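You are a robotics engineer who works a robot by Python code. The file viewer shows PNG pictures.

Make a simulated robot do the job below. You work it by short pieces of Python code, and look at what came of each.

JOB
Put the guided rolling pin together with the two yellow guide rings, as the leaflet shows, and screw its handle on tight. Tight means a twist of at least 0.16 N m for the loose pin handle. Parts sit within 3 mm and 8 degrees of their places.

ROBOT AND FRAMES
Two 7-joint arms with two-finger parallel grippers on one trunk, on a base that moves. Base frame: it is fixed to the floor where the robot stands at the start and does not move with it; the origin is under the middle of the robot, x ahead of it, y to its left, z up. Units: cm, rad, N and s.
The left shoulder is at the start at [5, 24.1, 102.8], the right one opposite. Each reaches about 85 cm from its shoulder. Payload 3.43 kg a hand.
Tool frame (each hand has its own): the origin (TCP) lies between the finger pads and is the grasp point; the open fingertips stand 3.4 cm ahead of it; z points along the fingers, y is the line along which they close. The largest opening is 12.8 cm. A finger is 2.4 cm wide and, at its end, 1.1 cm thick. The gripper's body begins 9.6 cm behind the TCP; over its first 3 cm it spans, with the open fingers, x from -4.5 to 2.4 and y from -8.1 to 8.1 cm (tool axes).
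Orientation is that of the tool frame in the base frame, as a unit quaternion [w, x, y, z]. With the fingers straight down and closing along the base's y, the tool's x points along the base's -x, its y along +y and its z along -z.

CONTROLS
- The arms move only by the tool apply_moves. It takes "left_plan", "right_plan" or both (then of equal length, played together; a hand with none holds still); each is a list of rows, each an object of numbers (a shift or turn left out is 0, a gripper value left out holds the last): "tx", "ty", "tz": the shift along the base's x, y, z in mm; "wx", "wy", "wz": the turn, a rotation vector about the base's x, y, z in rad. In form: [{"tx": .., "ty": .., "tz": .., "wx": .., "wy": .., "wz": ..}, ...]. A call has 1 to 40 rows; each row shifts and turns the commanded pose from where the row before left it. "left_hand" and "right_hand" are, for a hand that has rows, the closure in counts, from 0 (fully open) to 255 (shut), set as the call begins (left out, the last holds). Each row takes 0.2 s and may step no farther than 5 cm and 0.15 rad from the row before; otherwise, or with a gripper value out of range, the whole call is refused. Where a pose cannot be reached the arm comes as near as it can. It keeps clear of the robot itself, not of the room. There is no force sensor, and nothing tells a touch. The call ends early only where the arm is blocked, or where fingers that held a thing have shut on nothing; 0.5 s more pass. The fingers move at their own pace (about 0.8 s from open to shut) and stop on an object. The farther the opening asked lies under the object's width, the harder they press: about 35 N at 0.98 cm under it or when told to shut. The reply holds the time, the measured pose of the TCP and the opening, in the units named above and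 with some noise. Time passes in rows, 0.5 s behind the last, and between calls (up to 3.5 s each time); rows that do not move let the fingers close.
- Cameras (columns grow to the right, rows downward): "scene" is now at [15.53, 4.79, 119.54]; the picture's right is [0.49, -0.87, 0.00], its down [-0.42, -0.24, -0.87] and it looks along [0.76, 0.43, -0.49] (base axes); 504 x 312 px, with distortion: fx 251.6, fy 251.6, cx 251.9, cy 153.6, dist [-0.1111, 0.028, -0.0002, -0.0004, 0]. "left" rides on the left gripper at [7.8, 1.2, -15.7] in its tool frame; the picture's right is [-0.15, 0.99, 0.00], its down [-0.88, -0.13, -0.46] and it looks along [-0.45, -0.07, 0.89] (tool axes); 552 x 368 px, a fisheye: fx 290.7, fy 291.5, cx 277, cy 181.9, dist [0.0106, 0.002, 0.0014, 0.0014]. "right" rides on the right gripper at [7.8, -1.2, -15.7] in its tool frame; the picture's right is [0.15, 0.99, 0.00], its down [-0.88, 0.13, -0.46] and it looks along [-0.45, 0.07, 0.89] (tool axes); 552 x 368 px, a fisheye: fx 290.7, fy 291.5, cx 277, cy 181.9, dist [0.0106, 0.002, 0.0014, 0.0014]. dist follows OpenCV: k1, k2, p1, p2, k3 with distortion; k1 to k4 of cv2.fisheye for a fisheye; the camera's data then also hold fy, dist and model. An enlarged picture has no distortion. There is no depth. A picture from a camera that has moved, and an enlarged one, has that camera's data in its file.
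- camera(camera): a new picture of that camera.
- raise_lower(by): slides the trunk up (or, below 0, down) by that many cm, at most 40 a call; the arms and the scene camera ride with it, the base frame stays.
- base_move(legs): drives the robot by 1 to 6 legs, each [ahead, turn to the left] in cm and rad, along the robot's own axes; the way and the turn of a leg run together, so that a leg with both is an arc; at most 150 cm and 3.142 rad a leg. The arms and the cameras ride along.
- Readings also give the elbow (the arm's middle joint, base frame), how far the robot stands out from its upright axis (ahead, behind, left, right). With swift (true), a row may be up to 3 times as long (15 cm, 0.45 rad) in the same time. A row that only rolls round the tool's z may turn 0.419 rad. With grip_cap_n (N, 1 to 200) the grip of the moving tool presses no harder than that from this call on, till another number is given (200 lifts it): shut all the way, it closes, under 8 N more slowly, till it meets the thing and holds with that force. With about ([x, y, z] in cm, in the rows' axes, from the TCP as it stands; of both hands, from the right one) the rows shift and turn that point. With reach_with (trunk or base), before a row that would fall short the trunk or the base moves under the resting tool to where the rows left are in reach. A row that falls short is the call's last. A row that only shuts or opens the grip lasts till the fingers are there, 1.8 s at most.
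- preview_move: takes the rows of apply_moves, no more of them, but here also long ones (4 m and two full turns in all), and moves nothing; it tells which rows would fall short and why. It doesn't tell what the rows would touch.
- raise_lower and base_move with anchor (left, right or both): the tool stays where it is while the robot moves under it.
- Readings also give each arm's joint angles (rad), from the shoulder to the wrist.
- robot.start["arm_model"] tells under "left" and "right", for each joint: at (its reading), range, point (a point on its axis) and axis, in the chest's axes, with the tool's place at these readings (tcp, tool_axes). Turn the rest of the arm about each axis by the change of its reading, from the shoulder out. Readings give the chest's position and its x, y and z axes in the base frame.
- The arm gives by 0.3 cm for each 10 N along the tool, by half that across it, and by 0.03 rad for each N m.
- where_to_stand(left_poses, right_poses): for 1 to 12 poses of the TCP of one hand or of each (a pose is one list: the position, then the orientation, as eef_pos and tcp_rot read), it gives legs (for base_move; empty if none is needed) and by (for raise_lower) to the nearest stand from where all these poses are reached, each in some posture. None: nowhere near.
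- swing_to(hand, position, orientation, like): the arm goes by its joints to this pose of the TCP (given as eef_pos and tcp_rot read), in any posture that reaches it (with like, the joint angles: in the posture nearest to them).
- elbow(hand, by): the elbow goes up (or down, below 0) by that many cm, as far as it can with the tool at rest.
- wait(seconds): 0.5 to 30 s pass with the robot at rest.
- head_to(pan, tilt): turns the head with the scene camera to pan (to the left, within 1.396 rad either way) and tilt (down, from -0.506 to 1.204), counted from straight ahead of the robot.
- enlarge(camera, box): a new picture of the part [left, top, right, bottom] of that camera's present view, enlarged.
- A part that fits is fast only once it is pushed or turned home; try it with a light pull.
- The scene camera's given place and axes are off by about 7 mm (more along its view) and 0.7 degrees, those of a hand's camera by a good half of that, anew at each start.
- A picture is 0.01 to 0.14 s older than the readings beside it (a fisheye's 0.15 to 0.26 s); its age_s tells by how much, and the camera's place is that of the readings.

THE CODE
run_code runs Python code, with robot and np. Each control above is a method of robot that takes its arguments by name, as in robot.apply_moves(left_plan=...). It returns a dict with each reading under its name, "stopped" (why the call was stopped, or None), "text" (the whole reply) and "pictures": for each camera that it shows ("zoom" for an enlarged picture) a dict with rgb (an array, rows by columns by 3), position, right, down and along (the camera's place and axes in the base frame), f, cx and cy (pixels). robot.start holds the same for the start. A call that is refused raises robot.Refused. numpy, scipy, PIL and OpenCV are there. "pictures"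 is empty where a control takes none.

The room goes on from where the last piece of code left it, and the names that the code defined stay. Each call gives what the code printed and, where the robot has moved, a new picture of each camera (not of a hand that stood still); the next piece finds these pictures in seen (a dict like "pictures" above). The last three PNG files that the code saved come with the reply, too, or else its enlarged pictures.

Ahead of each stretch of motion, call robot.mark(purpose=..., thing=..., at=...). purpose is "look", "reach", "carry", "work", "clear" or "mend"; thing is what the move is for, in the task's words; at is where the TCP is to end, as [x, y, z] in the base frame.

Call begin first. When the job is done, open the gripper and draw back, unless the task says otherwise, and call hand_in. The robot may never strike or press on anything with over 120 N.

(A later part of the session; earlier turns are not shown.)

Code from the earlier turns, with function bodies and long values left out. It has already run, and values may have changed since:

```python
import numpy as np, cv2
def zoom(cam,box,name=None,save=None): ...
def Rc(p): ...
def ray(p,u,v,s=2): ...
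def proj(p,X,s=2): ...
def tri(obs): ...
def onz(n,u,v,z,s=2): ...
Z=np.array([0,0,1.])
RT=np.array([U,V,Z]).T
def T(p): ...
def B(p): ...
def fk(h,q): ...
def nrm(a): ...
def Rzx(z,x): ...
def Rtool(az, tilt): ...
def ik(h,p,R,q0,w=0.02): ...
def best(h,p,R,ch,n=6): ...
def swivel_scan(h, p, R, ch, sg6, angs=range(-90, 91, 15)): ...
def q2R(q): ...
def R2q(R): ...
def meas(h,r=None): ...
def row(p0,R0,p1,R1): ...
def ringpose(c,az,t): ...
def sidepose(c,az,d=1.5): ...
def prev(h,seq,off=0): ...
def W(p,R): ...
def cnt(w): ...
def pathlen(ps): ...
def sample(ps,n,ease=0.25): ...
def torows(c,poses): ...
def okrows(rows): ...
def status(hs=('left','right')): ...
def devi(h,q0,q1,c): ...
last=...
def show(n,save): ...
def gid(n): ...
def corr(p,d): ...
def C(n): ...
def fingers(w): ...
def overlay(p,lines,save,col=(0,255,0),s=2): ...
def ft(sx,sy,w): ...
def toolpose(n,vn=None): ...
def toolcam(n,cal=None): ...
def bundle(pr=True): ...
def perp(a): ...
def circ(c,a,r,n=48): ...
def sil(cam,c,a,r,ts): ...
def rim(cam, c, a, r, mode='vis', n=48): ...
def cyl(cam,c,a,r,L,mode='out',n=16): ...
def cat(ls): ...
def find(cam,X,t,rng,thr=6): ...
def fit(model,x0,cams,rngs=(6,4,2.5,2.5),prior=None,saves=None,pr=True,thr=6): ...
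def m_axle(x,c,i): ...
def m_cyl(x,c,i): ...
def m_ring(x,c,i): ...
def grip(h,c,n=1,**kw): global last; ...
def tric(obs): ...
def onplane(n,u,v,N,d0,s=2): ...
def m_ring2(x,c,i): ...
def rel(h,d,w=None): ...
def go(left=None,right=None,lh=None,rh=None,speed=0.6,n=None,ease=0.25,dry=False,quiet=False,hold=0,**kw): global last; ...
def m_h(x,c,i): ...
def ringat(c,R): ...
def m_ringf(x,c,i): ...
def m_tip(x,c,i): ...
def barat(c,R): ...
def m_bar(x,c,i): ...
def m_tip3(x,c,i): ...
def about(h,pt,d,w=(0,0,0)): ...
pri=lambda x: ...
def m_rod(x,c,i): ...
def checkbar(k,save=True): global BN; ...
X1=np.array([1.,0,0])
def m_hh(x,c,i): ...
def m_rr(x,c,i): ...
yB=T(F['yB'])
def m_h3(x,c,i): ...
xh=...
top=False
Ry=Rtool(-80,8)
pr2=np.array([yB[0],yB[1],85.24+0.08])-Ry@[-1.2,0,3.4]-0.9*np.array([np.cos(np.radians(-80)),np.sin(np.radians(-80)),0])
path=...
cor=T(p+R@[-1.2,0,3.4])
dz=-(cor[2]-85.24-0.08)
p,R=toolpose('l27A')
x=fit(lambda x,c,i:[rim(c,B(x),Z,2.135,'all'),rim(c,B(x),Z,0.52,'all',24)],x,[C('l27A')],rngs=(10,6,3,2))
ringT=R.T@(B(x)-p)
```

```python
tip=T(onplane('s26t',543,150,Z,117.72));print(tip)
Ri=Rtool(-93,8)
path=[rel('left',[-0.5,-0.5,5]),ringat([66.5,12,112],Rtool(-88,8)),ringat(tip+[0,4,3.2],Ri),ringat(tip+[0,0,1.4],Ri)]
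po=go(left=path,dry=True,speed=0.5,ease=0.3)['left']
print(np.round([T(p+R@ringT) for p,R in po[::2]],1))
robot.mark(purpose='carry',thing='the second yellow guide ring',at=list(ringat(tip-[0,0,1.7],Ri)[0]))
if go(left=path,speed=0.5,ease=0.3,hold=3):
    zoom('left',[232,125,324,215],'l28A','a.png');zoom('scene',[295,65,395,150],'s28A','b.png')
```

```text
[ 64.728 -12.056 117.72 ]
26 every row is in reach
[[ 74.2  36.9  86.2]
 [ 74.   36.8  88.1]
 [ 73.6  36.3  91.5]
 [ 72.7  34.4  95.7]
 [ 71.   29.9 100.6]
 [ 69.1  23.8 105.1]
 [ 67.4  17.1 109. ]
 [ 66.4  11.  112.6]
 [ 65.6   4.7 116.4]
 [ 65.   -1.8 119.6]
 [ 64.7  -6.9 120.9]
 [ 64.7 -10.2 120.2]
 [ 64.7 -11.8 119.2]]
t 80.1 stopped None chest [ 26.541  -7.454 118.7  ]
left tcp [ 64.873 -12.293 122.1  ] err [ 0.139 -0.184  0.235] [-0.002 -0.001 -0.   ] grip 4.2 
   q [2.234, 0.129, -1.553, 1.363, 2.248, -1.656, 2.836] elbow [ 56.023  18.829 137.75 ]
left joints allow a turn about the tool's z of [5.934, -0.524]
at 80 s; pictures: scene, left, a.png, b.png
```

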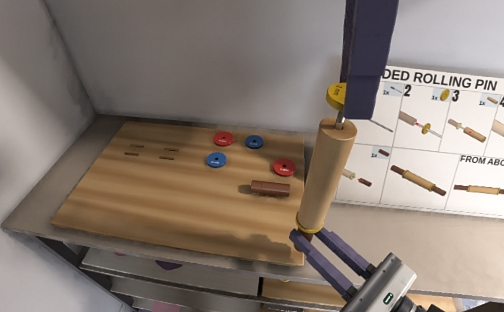

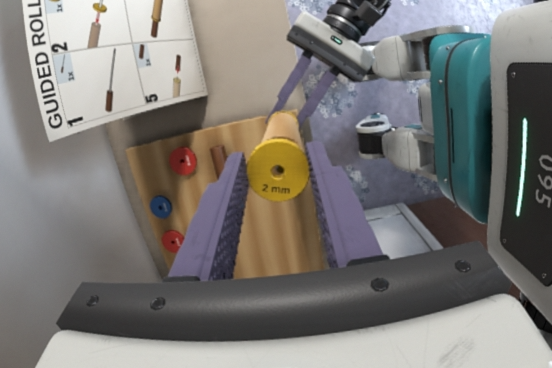

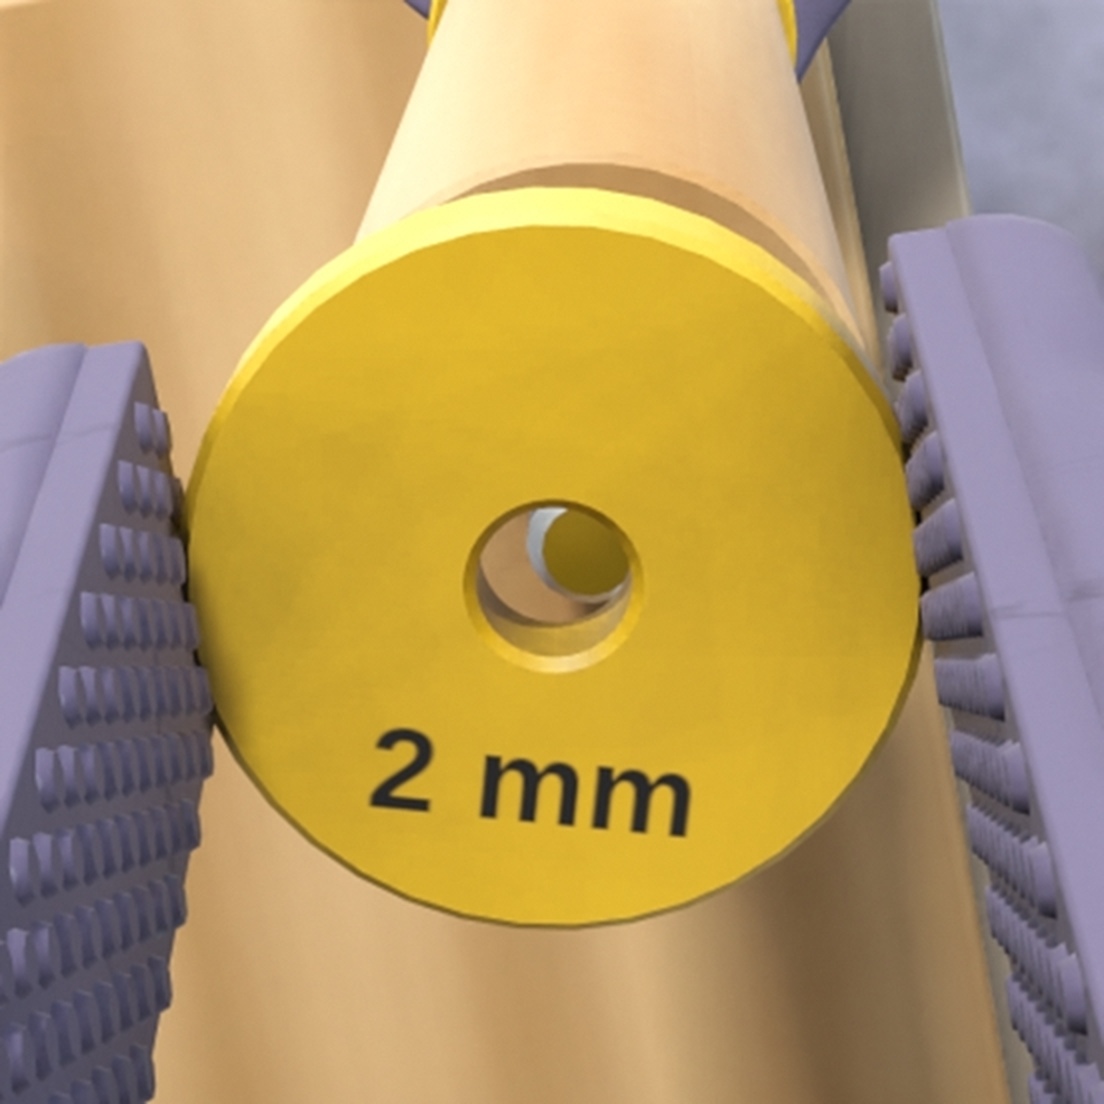

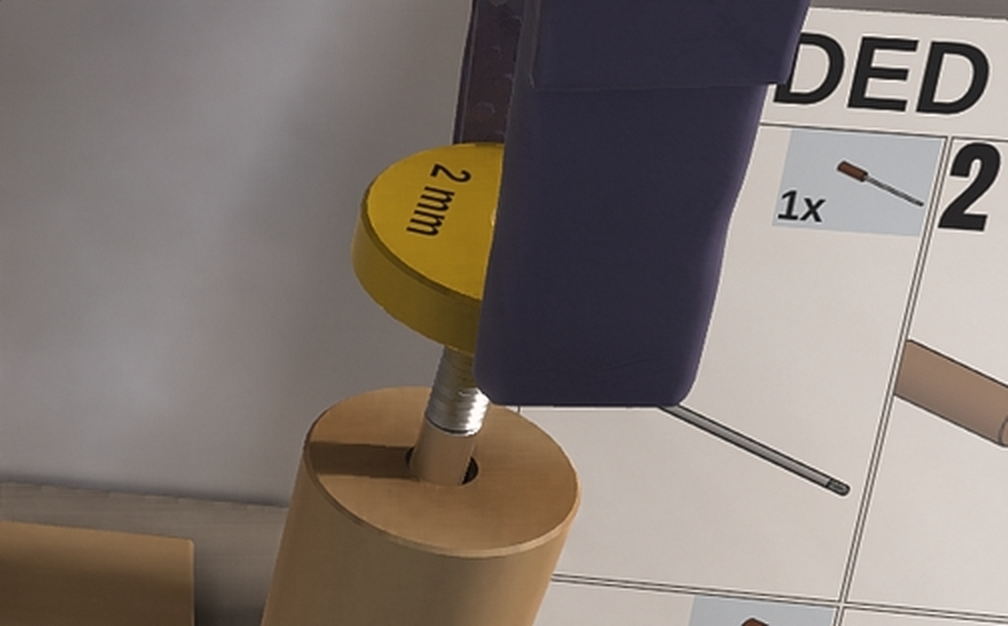

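```python
p,R=toolpose('l28A');r0=T(p+R@ringT);print(r0)
xr=fit(m_ringf,np.r_[r0,0,0,0],[C('l28A'),C('s28A')],rngs=(8,5,3,2),saves={0:'a.png',1:'b.png'})
t2=T(onplane('l28A',587,551,Z,117.72));print(t2,t2-xr[:3],T(tric([('l28A',587,551),('s26t',543,150)])[0]))
```

```text
[ 64.859 -12.173 119.173]
x [ 64.864 -12.191 119.229  -0.016   0.019  -0.134] sd [0.001 0.002 0.006 0.002 0.003 0.005] med 0.31 [69, 53]
[ 64.725 -11.929 117.72 ] [-0.14   0.263 -1.509] [ 64.697 -11.994 117.77 ]
at 80 s; pictures: a.png, b.png
```

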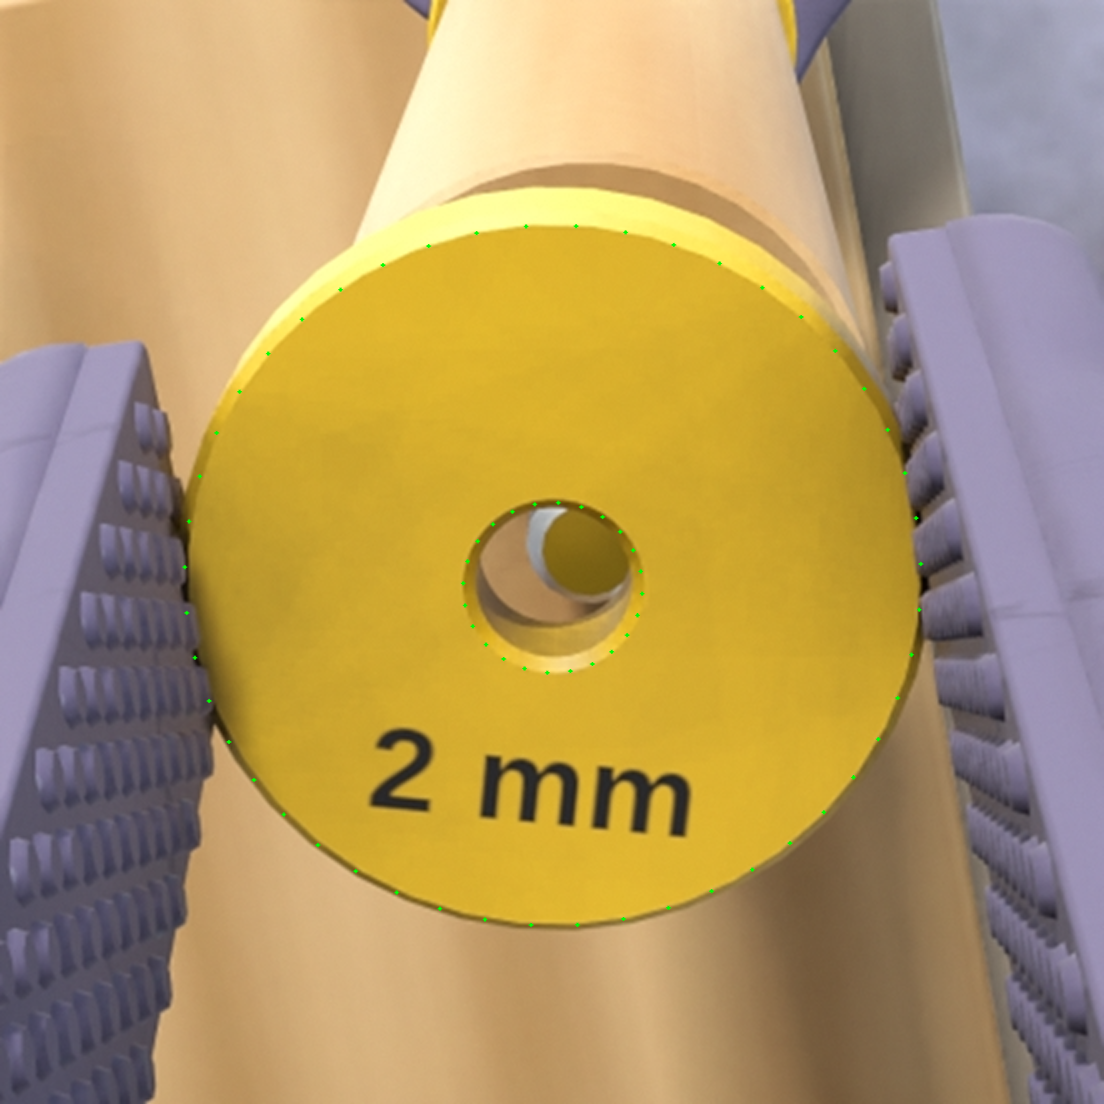

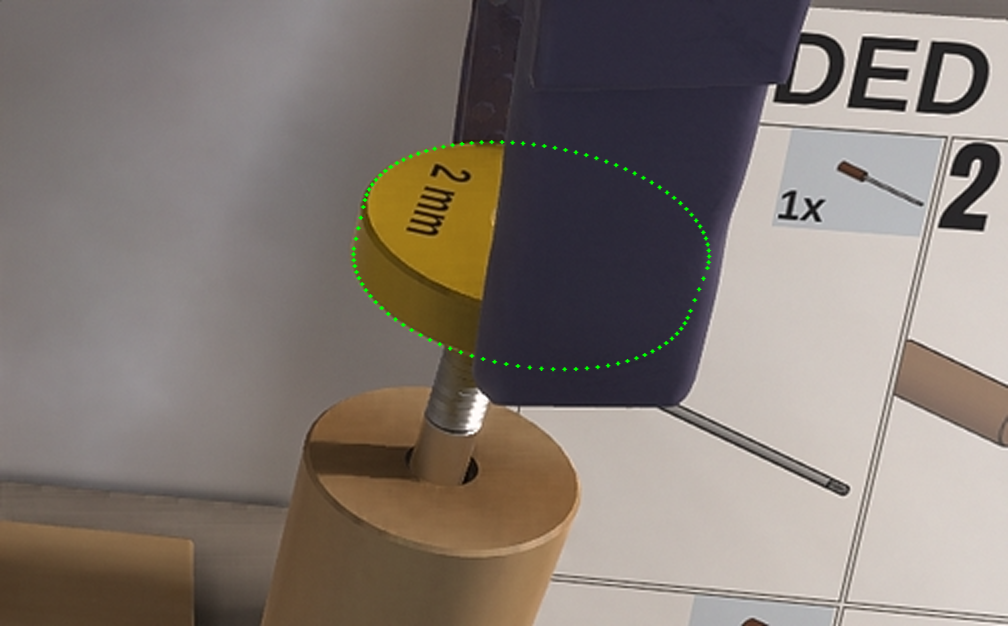

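```python
go(left=[rel('left',[-0.14,0.25,-0.45])],n=2,hold=2)
zoom('left',[232,125,324,215],'l29A','a.png');zoom('scene',[295,65,395,150],'s29A')
p,R=toolpose('l29A');r0=T(p+R@ringT);print(r0)
xr=fit(m_ringf,np.r_[r0+[0,0,.05],xr[3:]],[C('l29A'),C('s29A')],rngs=(8,5,3,2))
print('ideal tip pixel',proj(C('l29A'),B([xr[0],xr[1],117.72])),'expected',proj(C('l29A'),B(t2)))
```

```text
t 81.0 stopped None chest [ 26.55   -7.456 118.7  ]
left tcp [ 64.732 -11.968 121.59 ] err [ 0.138 -0.108  0.175] [-0.002 -0.001 -0.   ] grip 4.2 
   q [2.229, 0.145, -1.555, 1.391, 2.243, -1.646, 2.847] elbow [ 55.963  18.941 137.69 ]
left joints allow a turn about the tool's z of [5.934, -0.524]
[ 64.719 -11.912 118.785]
x [ 64.725 -11.908 118.745  -0.006   0.007  -0.113] sd [0.001 0.002 0.005 0.002 0.003 0.005] med 0.28 [69, 52]
ideal tip pixel [[556.084 536.397]] expected [[555.427 533.156]]
at 81 s; pictures: scene, left, a.png
```

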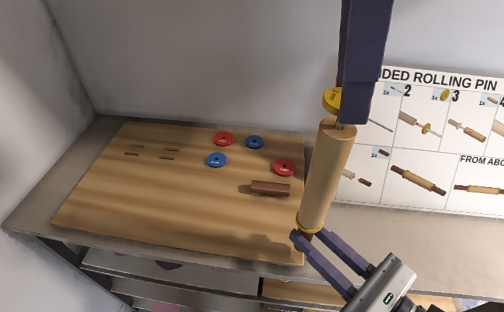

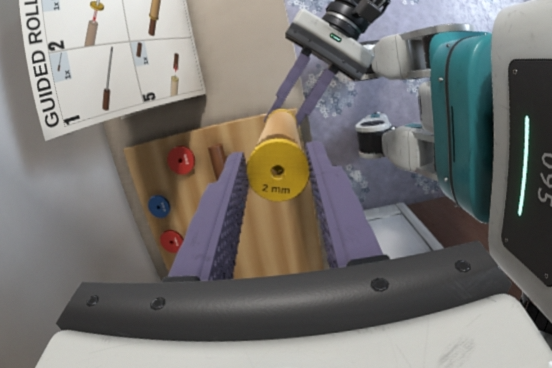

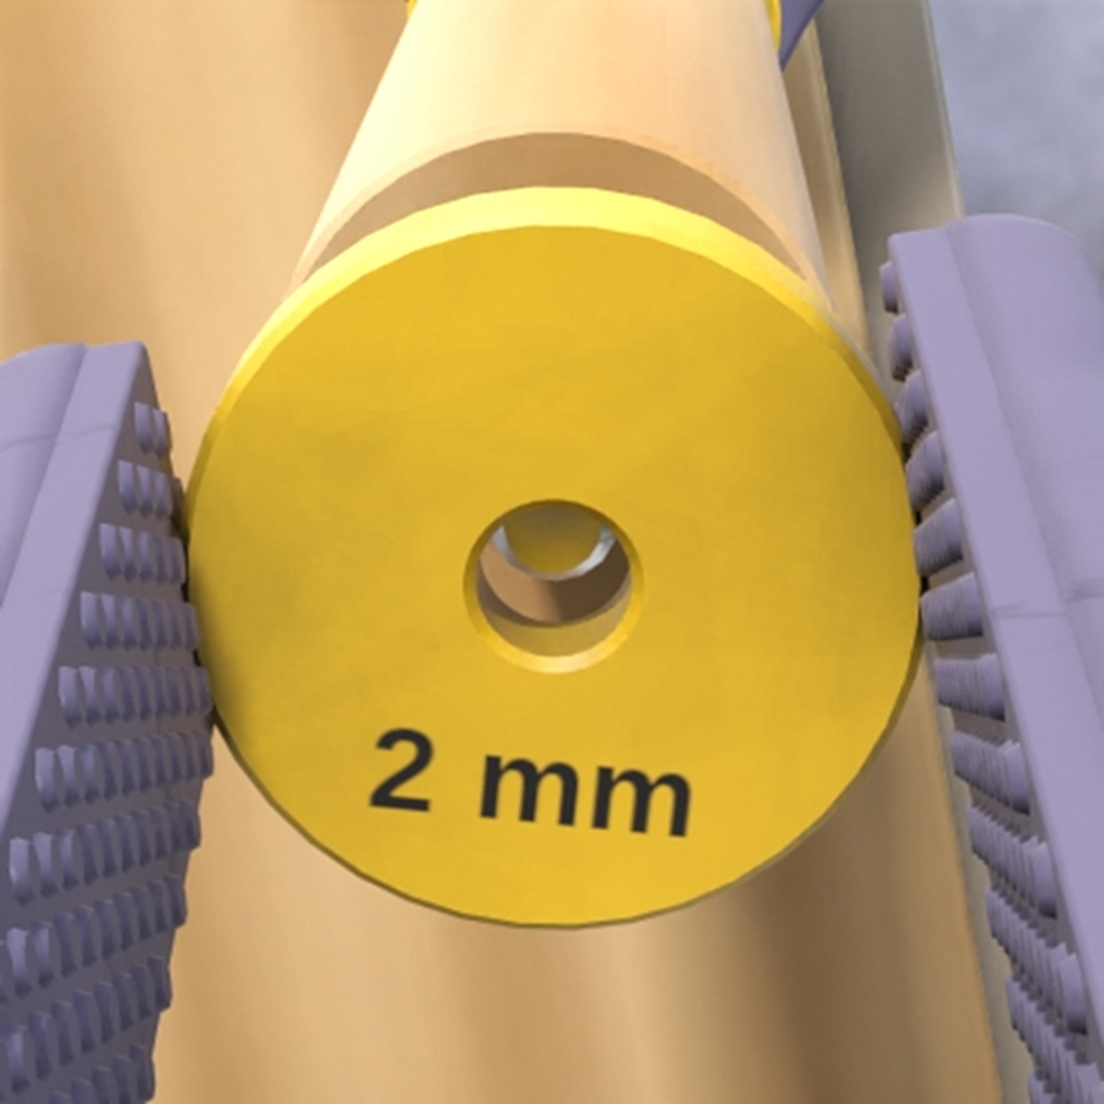

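```python
go(left=[rel('left',[0.01,-0.07,-0.2]),rel('left',[0.02,-0.1,-2.72])],n=8,ease=0.4,hold=1)
zoom('left',[232,125,324,215],'l30A','a.png');zoom('scene',[295,80,395,165],'s30A','b.png');status(['right'])
```

```text
t 82.9 stopped None chest [ 26.55   -7.456 118.7  ]
left tcp [ 64.748 -11.983 118.86 ] err [ 0.135 -0.024  0.165] [-0.002 -0.001 -0.   ] grip 4.2 
   q [2.19, 0.162, -1.574, 1.466, 2.21, -1.588, 2.873] elbow [ 56.624  19.492 136.54 ]
left joints allow a turn about the tool's z of [5.934, -0.524]
t 82.9 stopped None chest [ 26.55   -7.456 118.7  ]
right tcp [ 63.214 -13.407  92.9  ] err [ 0.119  0.154 -0.1  ] [-0.001  0.003 -0.003] grip 2.66 
   q [-0.293, 0.775, -0.571, 2.241, -2.876, -0.047, 0.155] elbow [ 26.536 -52.505  96.15 ]
left joints allow a turn about the tool's z of [5.934, -0.524]
at 83 s; pictures: scene, left, a.png, b.png
```

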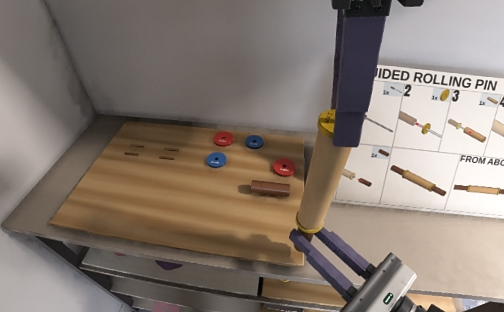

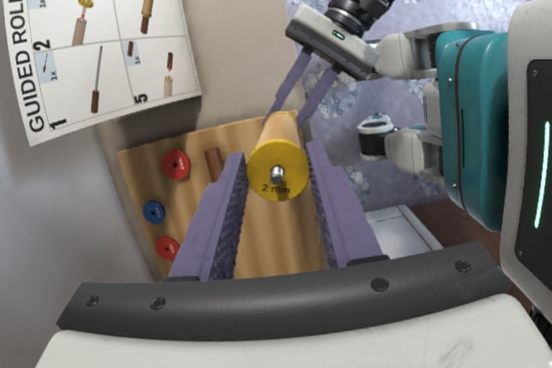

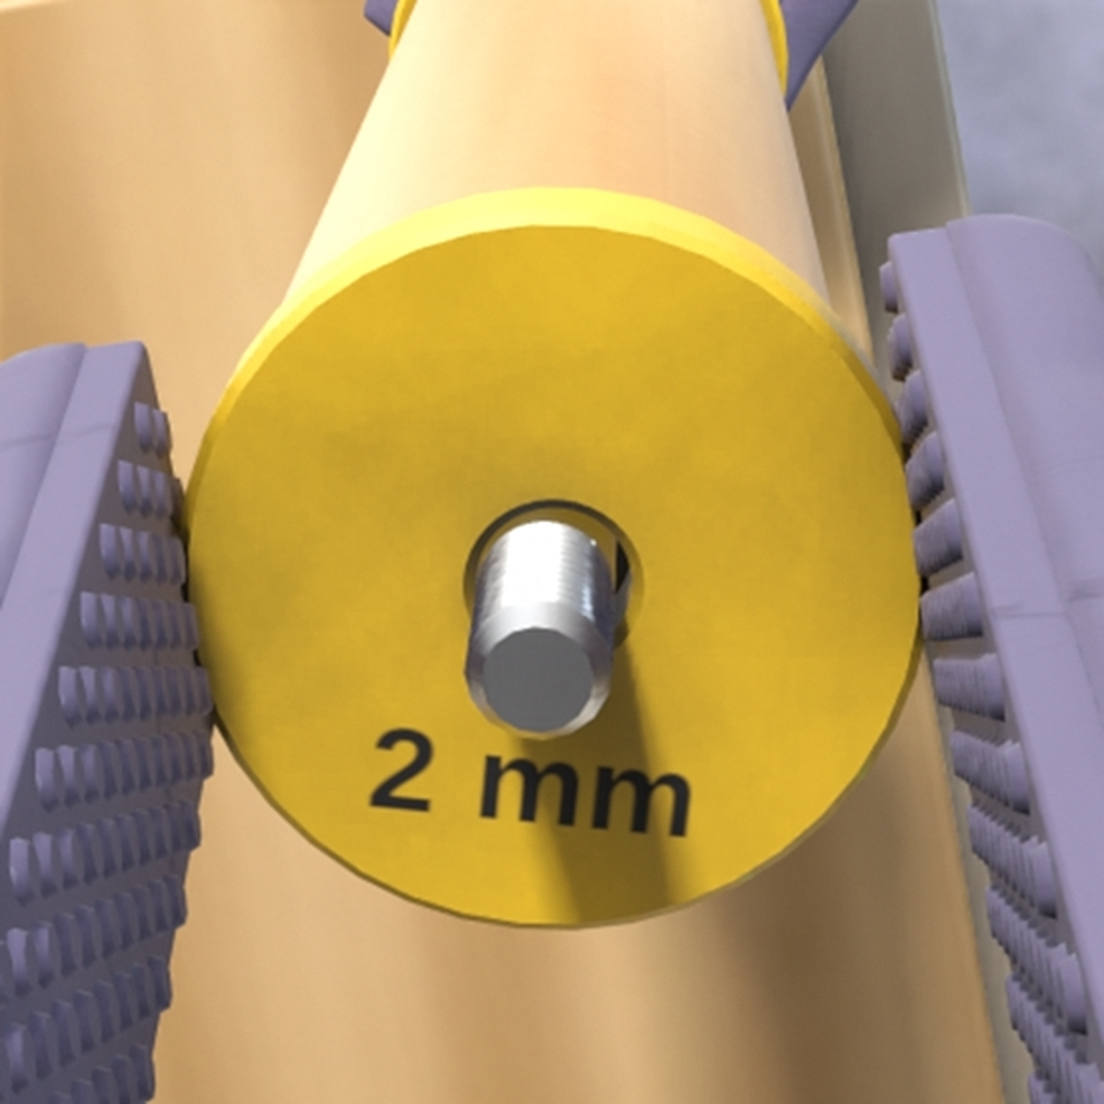

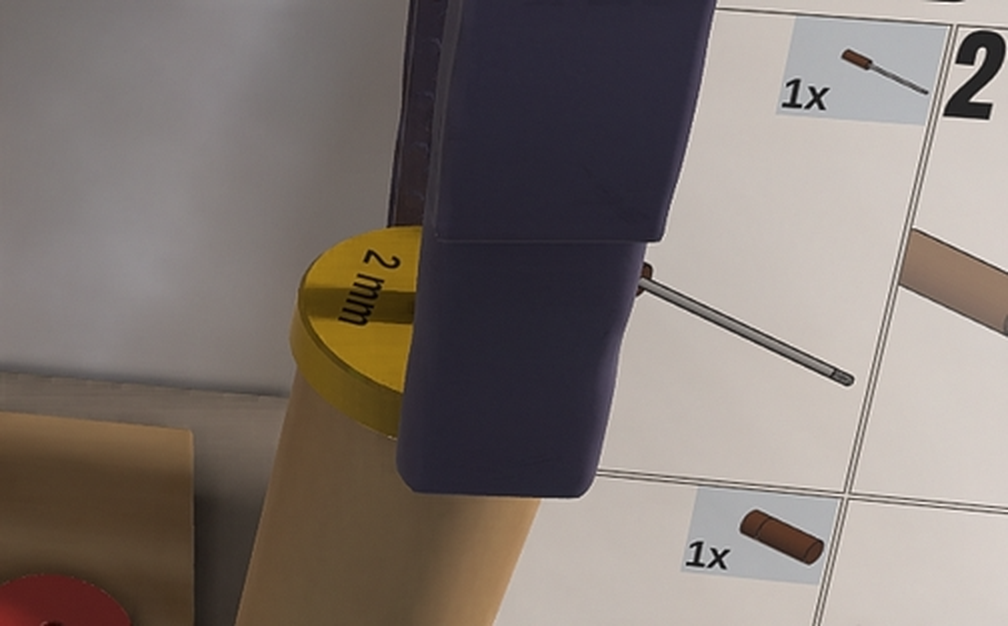

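```python
print('chock',T(onplane('l9A',935,42,Z,85.48)),T(onplane('l9A',983,362,Z,85.48)),T(onplane('s9A',542,592,Z,85.24)),T(onplane('s9A',688,610,Z,85.24)))
def boxpts(x0,x1,y0,y1,z0,z1,st=0.8):
    g=np.meshgrid(*[np.linspace(a,b,max(2,int((b-a)/st)+1)) for a,b in((x0,x1),(y0,y1),(z0,z1))]);return np.c_[g[0].ravel(),g[1].ravel(),g[2].ravel()]
def handpts(w,s=1):
    return dict(f=np.vstack([boxpts(-1.2,1.2,w/2,w/2+1.5,-9.6,3.4),boxpts(-1.2,1.2,-w/2-1.5,-w/2,-9.6,3.4)]),
     b=np.vstack([boxpts(-2.5,2.5,-7.8,7.8,-15,-9.6),boxpts(-4.6,0,-2.5,2.5,-15,-10)]),c=boxpts(6,10.7,s*1.2-2,s*1.2+2,-19.5,-15),w=np.vstack([circ(np.array([0,0,z]),Z,5.5,16)[0] for z in(-18,-22,-26,-29)]))
def clear(po,w,ax=(64.75,-12.1),top=117.8,extra=None):
    H=handpts(w)
    if extra is not None:H['part']=extra
    for k,Q in H.items():
        dm=[];ds=[]
        for p,R in po:
            X=T(Q@R.T+p);dm.append(np.hypot(np.maximum(np.hypot(X[:,0]-ax[0],X[:,1]-ax[1])-np.where(X[:,2]>116.2,1.4 if top>119 else 0.4,2.2),0),np.maximum(X[:,2]-top,0)).min())
            ds.append(np.hypot(np.maximum(79.3-X[:,0],0),np.maximum(138-X[:,2],0)).min())
        print(k,'pin',np.round(dm[::2],1),'shelf %.1f'%min(ds))
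ph=np.array([77.42,-5.75,89.0]);Rh=Rtool(-90,0)
path=[rel('left',[0.4,6,0.3]),W(np.array([72,-2.5,109]),Rtool(-91,4)),W(ph+[0,0.5,7],Rh),W(ph,Rh)]
po=go(left=path,dry=True,speed=0.5,ease=0.3)['left'];clear(po,6)
```

```text
chock [79.292 -7.041 85.48 ] [79.352 -3.129 85.48 ] [75.993 -3.17  85.24 ] [75.992 -7.108 85.24 ]
17 every row is in reach
f pin [0.6 1.2 3.9 5.7 6.8 7.6 7.6 7.5 7.5] shelf 13.5
b pin [10.6 11.2 11.8  8.7  5.3  4.6  4.2  4.   4. ] shelf 7.4
c pin [16.9 16.8 16.5 10.8  6.5  6.4  7.3  7.3  7.3] shelf 10.2
w pin [19.6 19.7 19.6 14.6 10.2  8.5  6.6  6.5  6.5] shelf 1.9
at 83 s; pictures: scene
```

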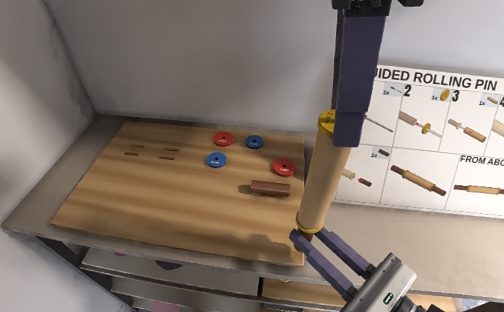

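```python
ph=np.array([77.42,-8.5,88.95])
path=[rel('left',[0.4,6,0.3]),W(np.array([70.5,-1.5,108.5]),Rtool(-91,4)),W(ph+[0,1.5,7],Rh),W(ph,Rh)]
po=go(left=path,dry=True,speed=0.5,ease=0.3)['left'];clear(po,5.8)
robot.mark(purpose='clear',thing='the second yellow guide ring',at=list(path[0][0]))
grip('left',cnt(5.9))
robot.mark(purpose='reach',thing='the loose pin handle',at=list(B(ph)))
if last['left_grip_width']>5.6 and go(left=path,speed=0.47,ease=0.3,hold=1):
    zoom('left',[190,120,370,285],'l31A','a.png');zoom('right',[280,110,390,220],'r31A','b.png');zoom('scene',[305,95,375,150],'s31t','c.png')
```

```text
17 every row is in reach
f pin [0.5 1.2 4.2 6.6 7.1 6.9 6.8 6.5 6.4] shelf 13.6
b pin [10.6 11.2 11.8  9.1  5.9  3.8  3.1  2.8  2.8] shelf 7.5
c pin [16.9 16.8 16.4  9.8  5.1  6.1  7.4  7.5  7.6] shelf 11.5
w pin [19.6 19.8 19.4 14.   9.6  7.8  5.9  5.7  5.6] shelf 3.3
t 83.7 stopped None chest [ 26.55   -7.456 118.7  ]
left tcp [ 64.631 -11.989 118.79 ] err [ 0.018 -0.03   0.095] [-0.001  0.002 -0.   ] grip 5.88 
   q [2.19, 0.162, -1.574, 1.47, 2.211, -1.587, 2.875] elbow [ 56.945  19.687 136.7  ]
left joints allow a turn about the tool's z of [5.934, -0.524]
t 87.9 stopped None chest [ 26.634  -7.524 118.58 ]
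left tcp [77.355 -8.584 89.04 ] err [-0.065 -0.084  0.09 ] [ 0.002  0.001 -0.   ] grip 5.88 
   q [1.658, 0.052, -1.918, 1.199, 1.785, -1.286, 2.672] elbow [ 62.464  16.398 120.63 ]
left joints allow a turn about the tool's z of [5.585, -0.349]
at 88 s; pictures: scene, left, a.png, b.png, c.png
```

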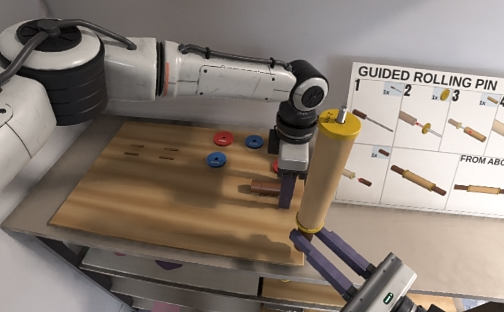

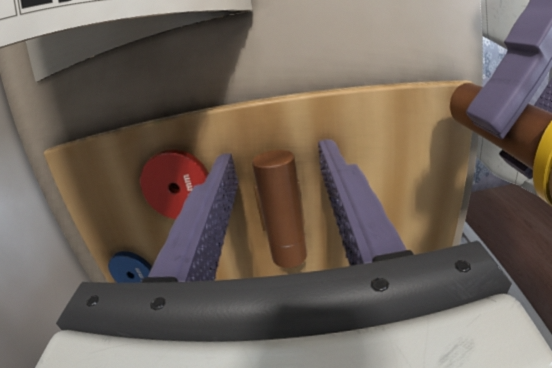

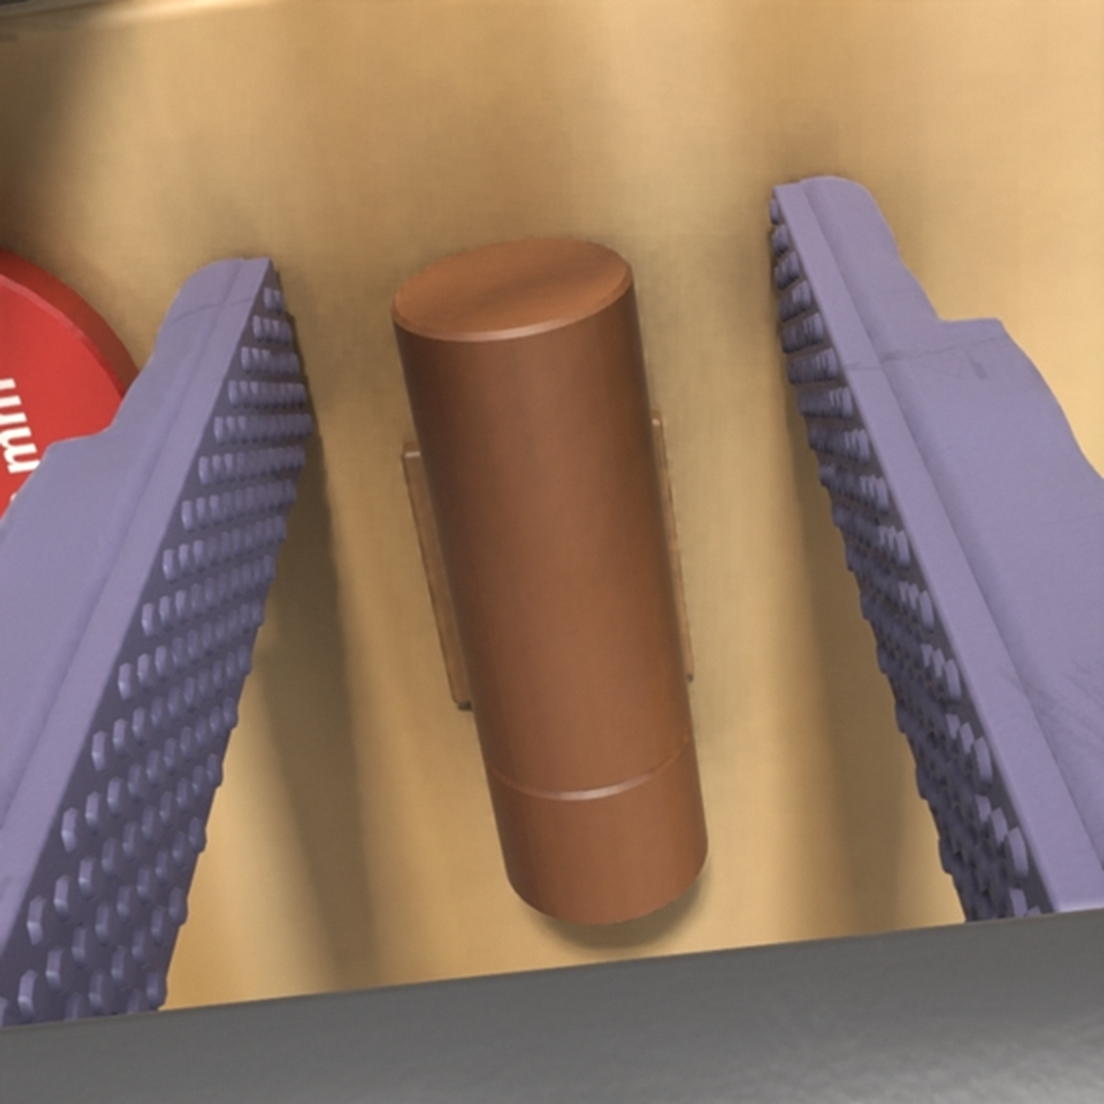

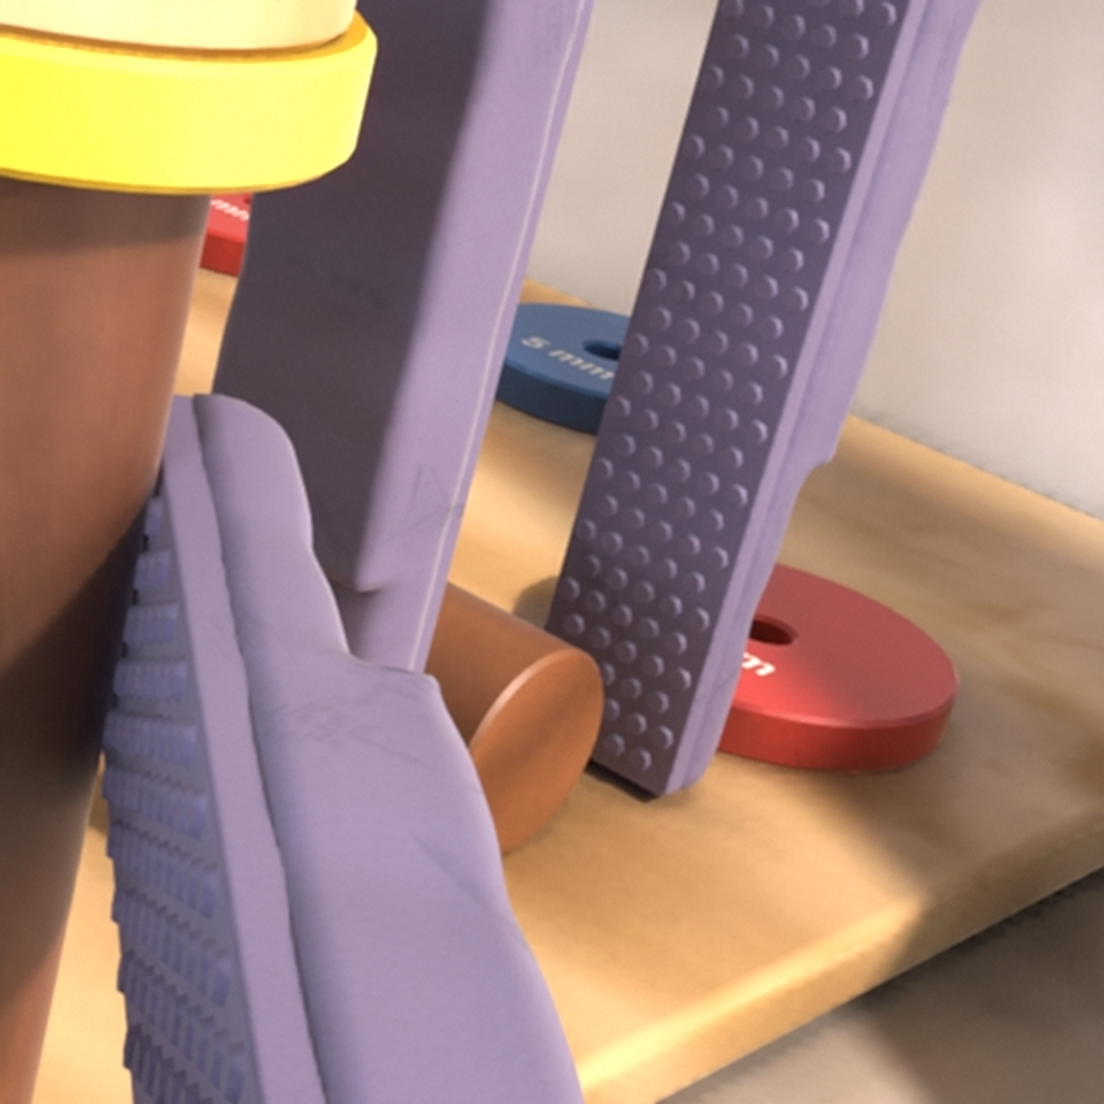

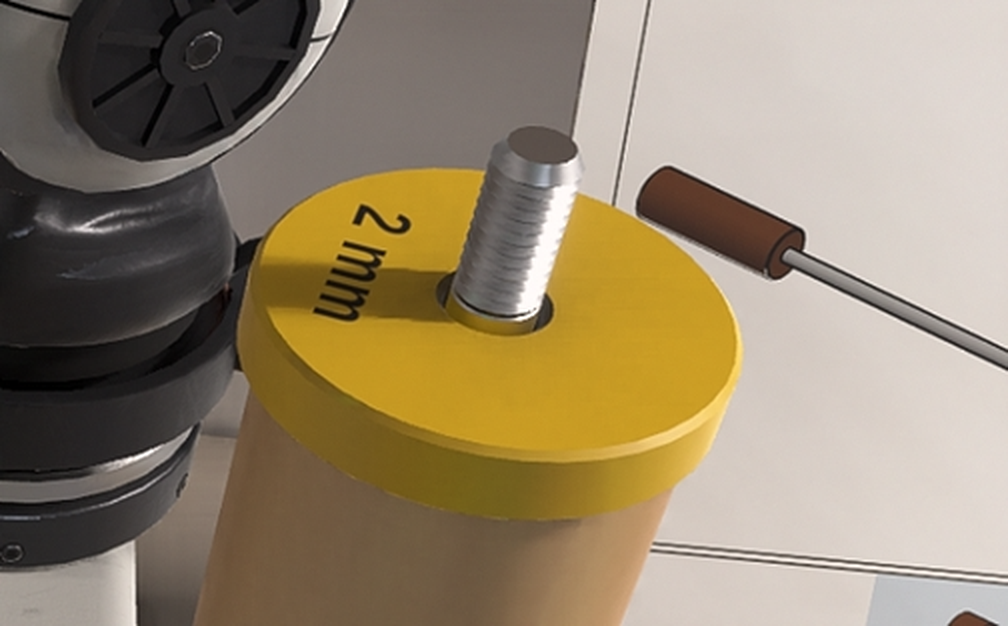

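```python
grip('left',255,n=3,grip_cap_n=200)
zoom('left',[190,120,370,285],'l32A')
def m_lh(x,c,i):
    p=np.array(x[:3]);a=nrm([1,x[3],x[4]]);return [sil(c,p,a,1.4,np.linspace(.2,5,16)),rim(c,p+0.05*a,-a,1.4,'out'),rim(c,p+8.4*a,a,1.345,'all')]
xh=fit(m_lh,[-7.4,0,2.35,0,0],[toolcam('l32A')],rngs=(10,6,3,2),saves={0:'a.png'})
hT=xh[:3].copy();hA=nrm([1,xh[3],xh[4]])
tip=T(onplane('s31t',543,144,Z,117.72));print(tip)
def hat(c,R): return W(np.array(c)-R@hT,R)
Rhi=Rtool(-80,90)
c,d=ray(toolcam('l21'),252,256,1);Xt=c+d*(hT[0]-1.3-c[0])/d[0];print(Xt)
pre=W(tip-Rhi@Xt,Rhi);print('mouth offset',T(pre[0]+pre[1]@hT)-tip)
path=[rel('left',[0,0.7,5]),W(np.array([72,1.5,110]),Rtool(-87,45)),pre]
po=go(left=path,dry=True,speed=0.5,ease=0.3)['left'];hp=np.vstack([circ(hT+t*X1,X1,1.4,12)[0] for t in np.linspace(0,8.4,6)]);clear(po,2.7,extra=hp)
print(prev('left',path+[hat(tip+[0,0,.3],Rhi),hat(tip-[0,0,1],Rhi)]+[hat(tip-[0,0,1],Rtool(a,90)) for a in range(-90,-171,-10)]))
for a in(-80,-100,-120,-140,-155):
    q=hat(tip-[0,0,1],Rtool(a,90));print(a);swivel_scan('left',T(q[0]),RT.T@q[1],T(last['chest position']),-1,[-60,-40,-20])
```

```text
t 89.3 stopped None chest [ 26.634  -7.524 118.58 ]
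left tcp [77.39  -8.605 89.02 ] err [-0.03  -0.105  0.07 ] [ 0.002  0.001 -0.   ] grip 2.63 
   q [1.656, 0.051, -1.918, 1.196, 1.785, -1.288, 2.67] elbow [ 62.464  16.398 120.63 ]
left joints allow a turn about the tool's z of [5.585, -0.349]
x [-7.401 -0.12   2.022  0.021 -0.033] sd [0.011 0.004 0.011 0.001 0.002] med 0.27 [84]
[ 64.711 -12.035 117.72 ]
[-8.701 -3.57   4.046]
mouth offset [-3.749  1.395  1.3  ]
24 every row is in reach
f pin [7.9 8.  8.1 8.2 8.6 9.2 8.8 6.9 6.2 5.2 6.1 7.3] shelf 18.2
b pin [ 2.8  2.9  3.1  5.   9.2 13.6 18.1 19.2 19.2 17.5 15.7 14.5] shelf 13.1
c pin [ 7.6  7.5  7.3  6.8  9.6 15.  20.2 23.6 24.9 24.8 24.3 24. ] shelf 9.5
w pin [ 5.6  5.7  6.  10.  14.6 20.4 24.8 27.  27.6 26.  23.6 22.2] shelf 6.0
part pin [ 9.5  9.5  9.7  9.8 10.2 10.7 10.2  8.1  6.   3.3  2.6  2.5] shelf 19.9
left hand would fall short: row 13, 14 (row 13: joint 5, 6 at its end (1 is at the shoulder); short by 0.4 cm and 0.14 rad; no clear posture reaches the last pose from here; it does with the base 10.0 cm ahead and 0.0 to the left; it does with the tool turned by [0.0, 0.0, 0.524] rad about the base axes; with reach_with the robot looks for a place from which the rows are in reach)
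-80
    -60 [ 0.75  0.38 -0.35  2.28  1.46 -1.04  3.04] m -0.03 j7 E [53. 28. 99.]
    -40 [ 0.92  0.66 -0.59  2.28  1.59 -0.72  3.06] m -0.05 j7 E [ 53.  35. 105.]
    -20 [ 1.22  0.89 -0.96  2.28  1.79 -0.4   2.99] m 0.02 j7 E [ 52.  40. 113.]
-100
    -60 [ 0.87  0.35 -0.39  1.93  1.96 -1.18  2.61] m 0.40 j7 E [ 55.  26. 101.]
    -40 [ 1.03  0.59 -0.67  1.93  2.24 -0.93  2.44] m 0.56 j7 E [ 55.  33. 106.]
    -20 [ 1.3   0.78 -1.05  1.93  2.63 -0.74  2.14] m 0.23 j5 E [ 54.  37. 113.]
-120
    -60 [ 1.03  0.23 -0.47  1.54  2.24 -1.48  2.34] m 0.53 j6 E [ 59.  23. 104.]
    -40 [ 1.18  0.43 -0.78  1.54  2.52 -1.31  2.16] m 0.34 j5 E [ 59.  28. 109.]
    -20 [ 1.4   0.56 -1.14  1.54  2.84 -1.2   1.93] m 0.02 j5 E [ 59.  32. 115.]
-140
    -60 [ 1.21  0.05 -0.54  1.09  2.39 -1.85  2.17] m 0.16 j6 E [ 61.  17. 109.]
    -40 [ 1.33  0.18 -0.86  1.09  2.65 -1.74  2.01] m 0.21 j5 E [ 62.  21. 112.]
    -20 [ 1.48  0.27 -1.19  1.09  2.92 -1.68  1.84] m -0.06 j5 E [ 62.  23. 117.]
-155
    -60 [ 1.39 -0.15 -0.56  0.63  2.41 -2.18  2.03] m -0.17 j6 E [ 62.  11. 115.]
    -40 [ 1.46 -0.07 -0.88  0.63  2.68 -2.12  1.92] m -0.11 j6 E [ 62.  13. 117.]
    -20 [ 1.56 -0.01 -1.21  0.63  2.95 -2.08  1.8 ] m -0.09 j5 E [ 63.  14. 119.]
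at 89 s; pictures: scene, left, a.png
```

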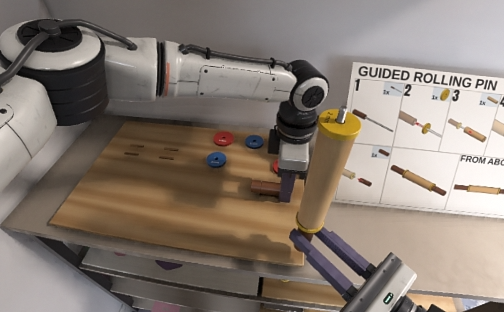

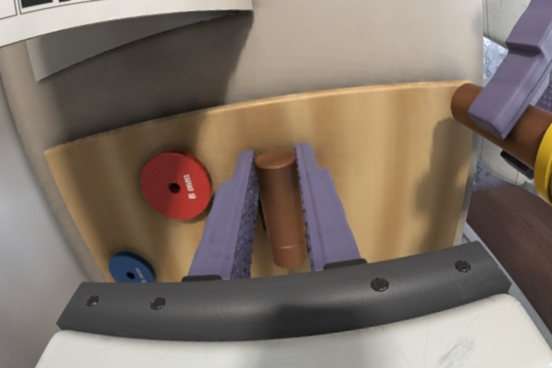

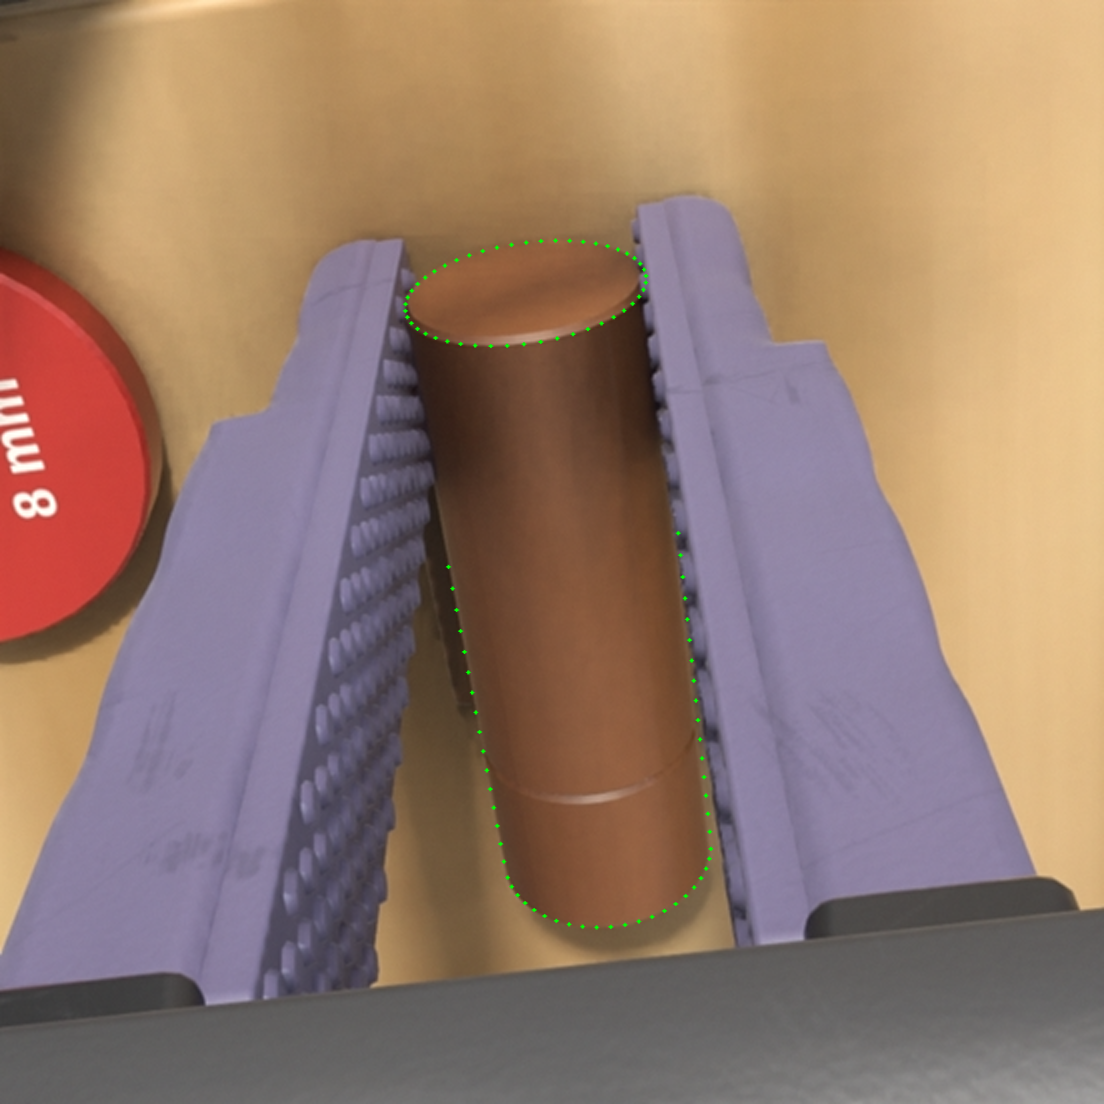

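```python
Rhi=Rtool(-84,90);pre=W(tip-Rhi@Xt,Rhi)
robot.mark(purpose='carry',thing='the loose pin handle',at=list(hat(tip-[0,0,1],Rhi)[0]))
ok=go(left=[rel('left',[0,0.5,4.5])],n=5,ease=0.4)
zoom('left',[190,120,370,285],'l33A');xh2=fit(m_lh,xh,[toolcam('l33A')],rngs=(8,5,3,2),saves={0:'a.png'})
if ok and abs(last['left_grip_width']-2.63)<0.1 and np.abs(xh2-xh)[:3].max()<0.4:
    path=[W(np.array([72,1.5,110]),Rtool(-87,45)),pre]
    if go(left=path,speed=0.47,ease=0.3,hold=2):
        zoom('left',[190,120,370,285],'l34A','a.png');zoom('left',[215,200,335,290],'l34t','b.png');zoom('scene',[285,5,415,150],'s34A','c.png');zoom('scene',[300,70,385,150],'s34t')
```

```text
t 90.7 stopped None chest [ 26.655  -7.457 118.87 ]
left tcp [77.382 -8.153 93.6  ] err [-0.038 -0.153  0.15 ] [ 0.002  0.001 -0.   ] grip 2.63 
   q [1.735, 0.08, -1.88, 1.232, 1.829, -1.353, 2.67] elbow [ 62.354  17.236 123.18 ]
left joints allow a turn about the tool's z of [5.585, -0.349]
x [-7.397 -0.073  1.998  0.016 -0.032] sd [0.009 0.004 0.013 0.001 0.001] med 0.3 [90]
t 95.8 stopped None chest [ 26.641  -7.536 118.5  ]
left tcp [ 60.726  -8.483 126.43 ] err [-0.011 -0.098  0.009] [ 0.007 -0.002  0.   ] grip 2.63 
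   q [1.628, 1.054, -1.311, 2.328, 2.482, -0.265, 2.482] elbow [ 48.064  42.473 120.23 ]
left joints allow a turn about the tool's z of [6.109, -0.873]
at 96 s; pictures: scene, right, left, a.png, b.png, c.png
```

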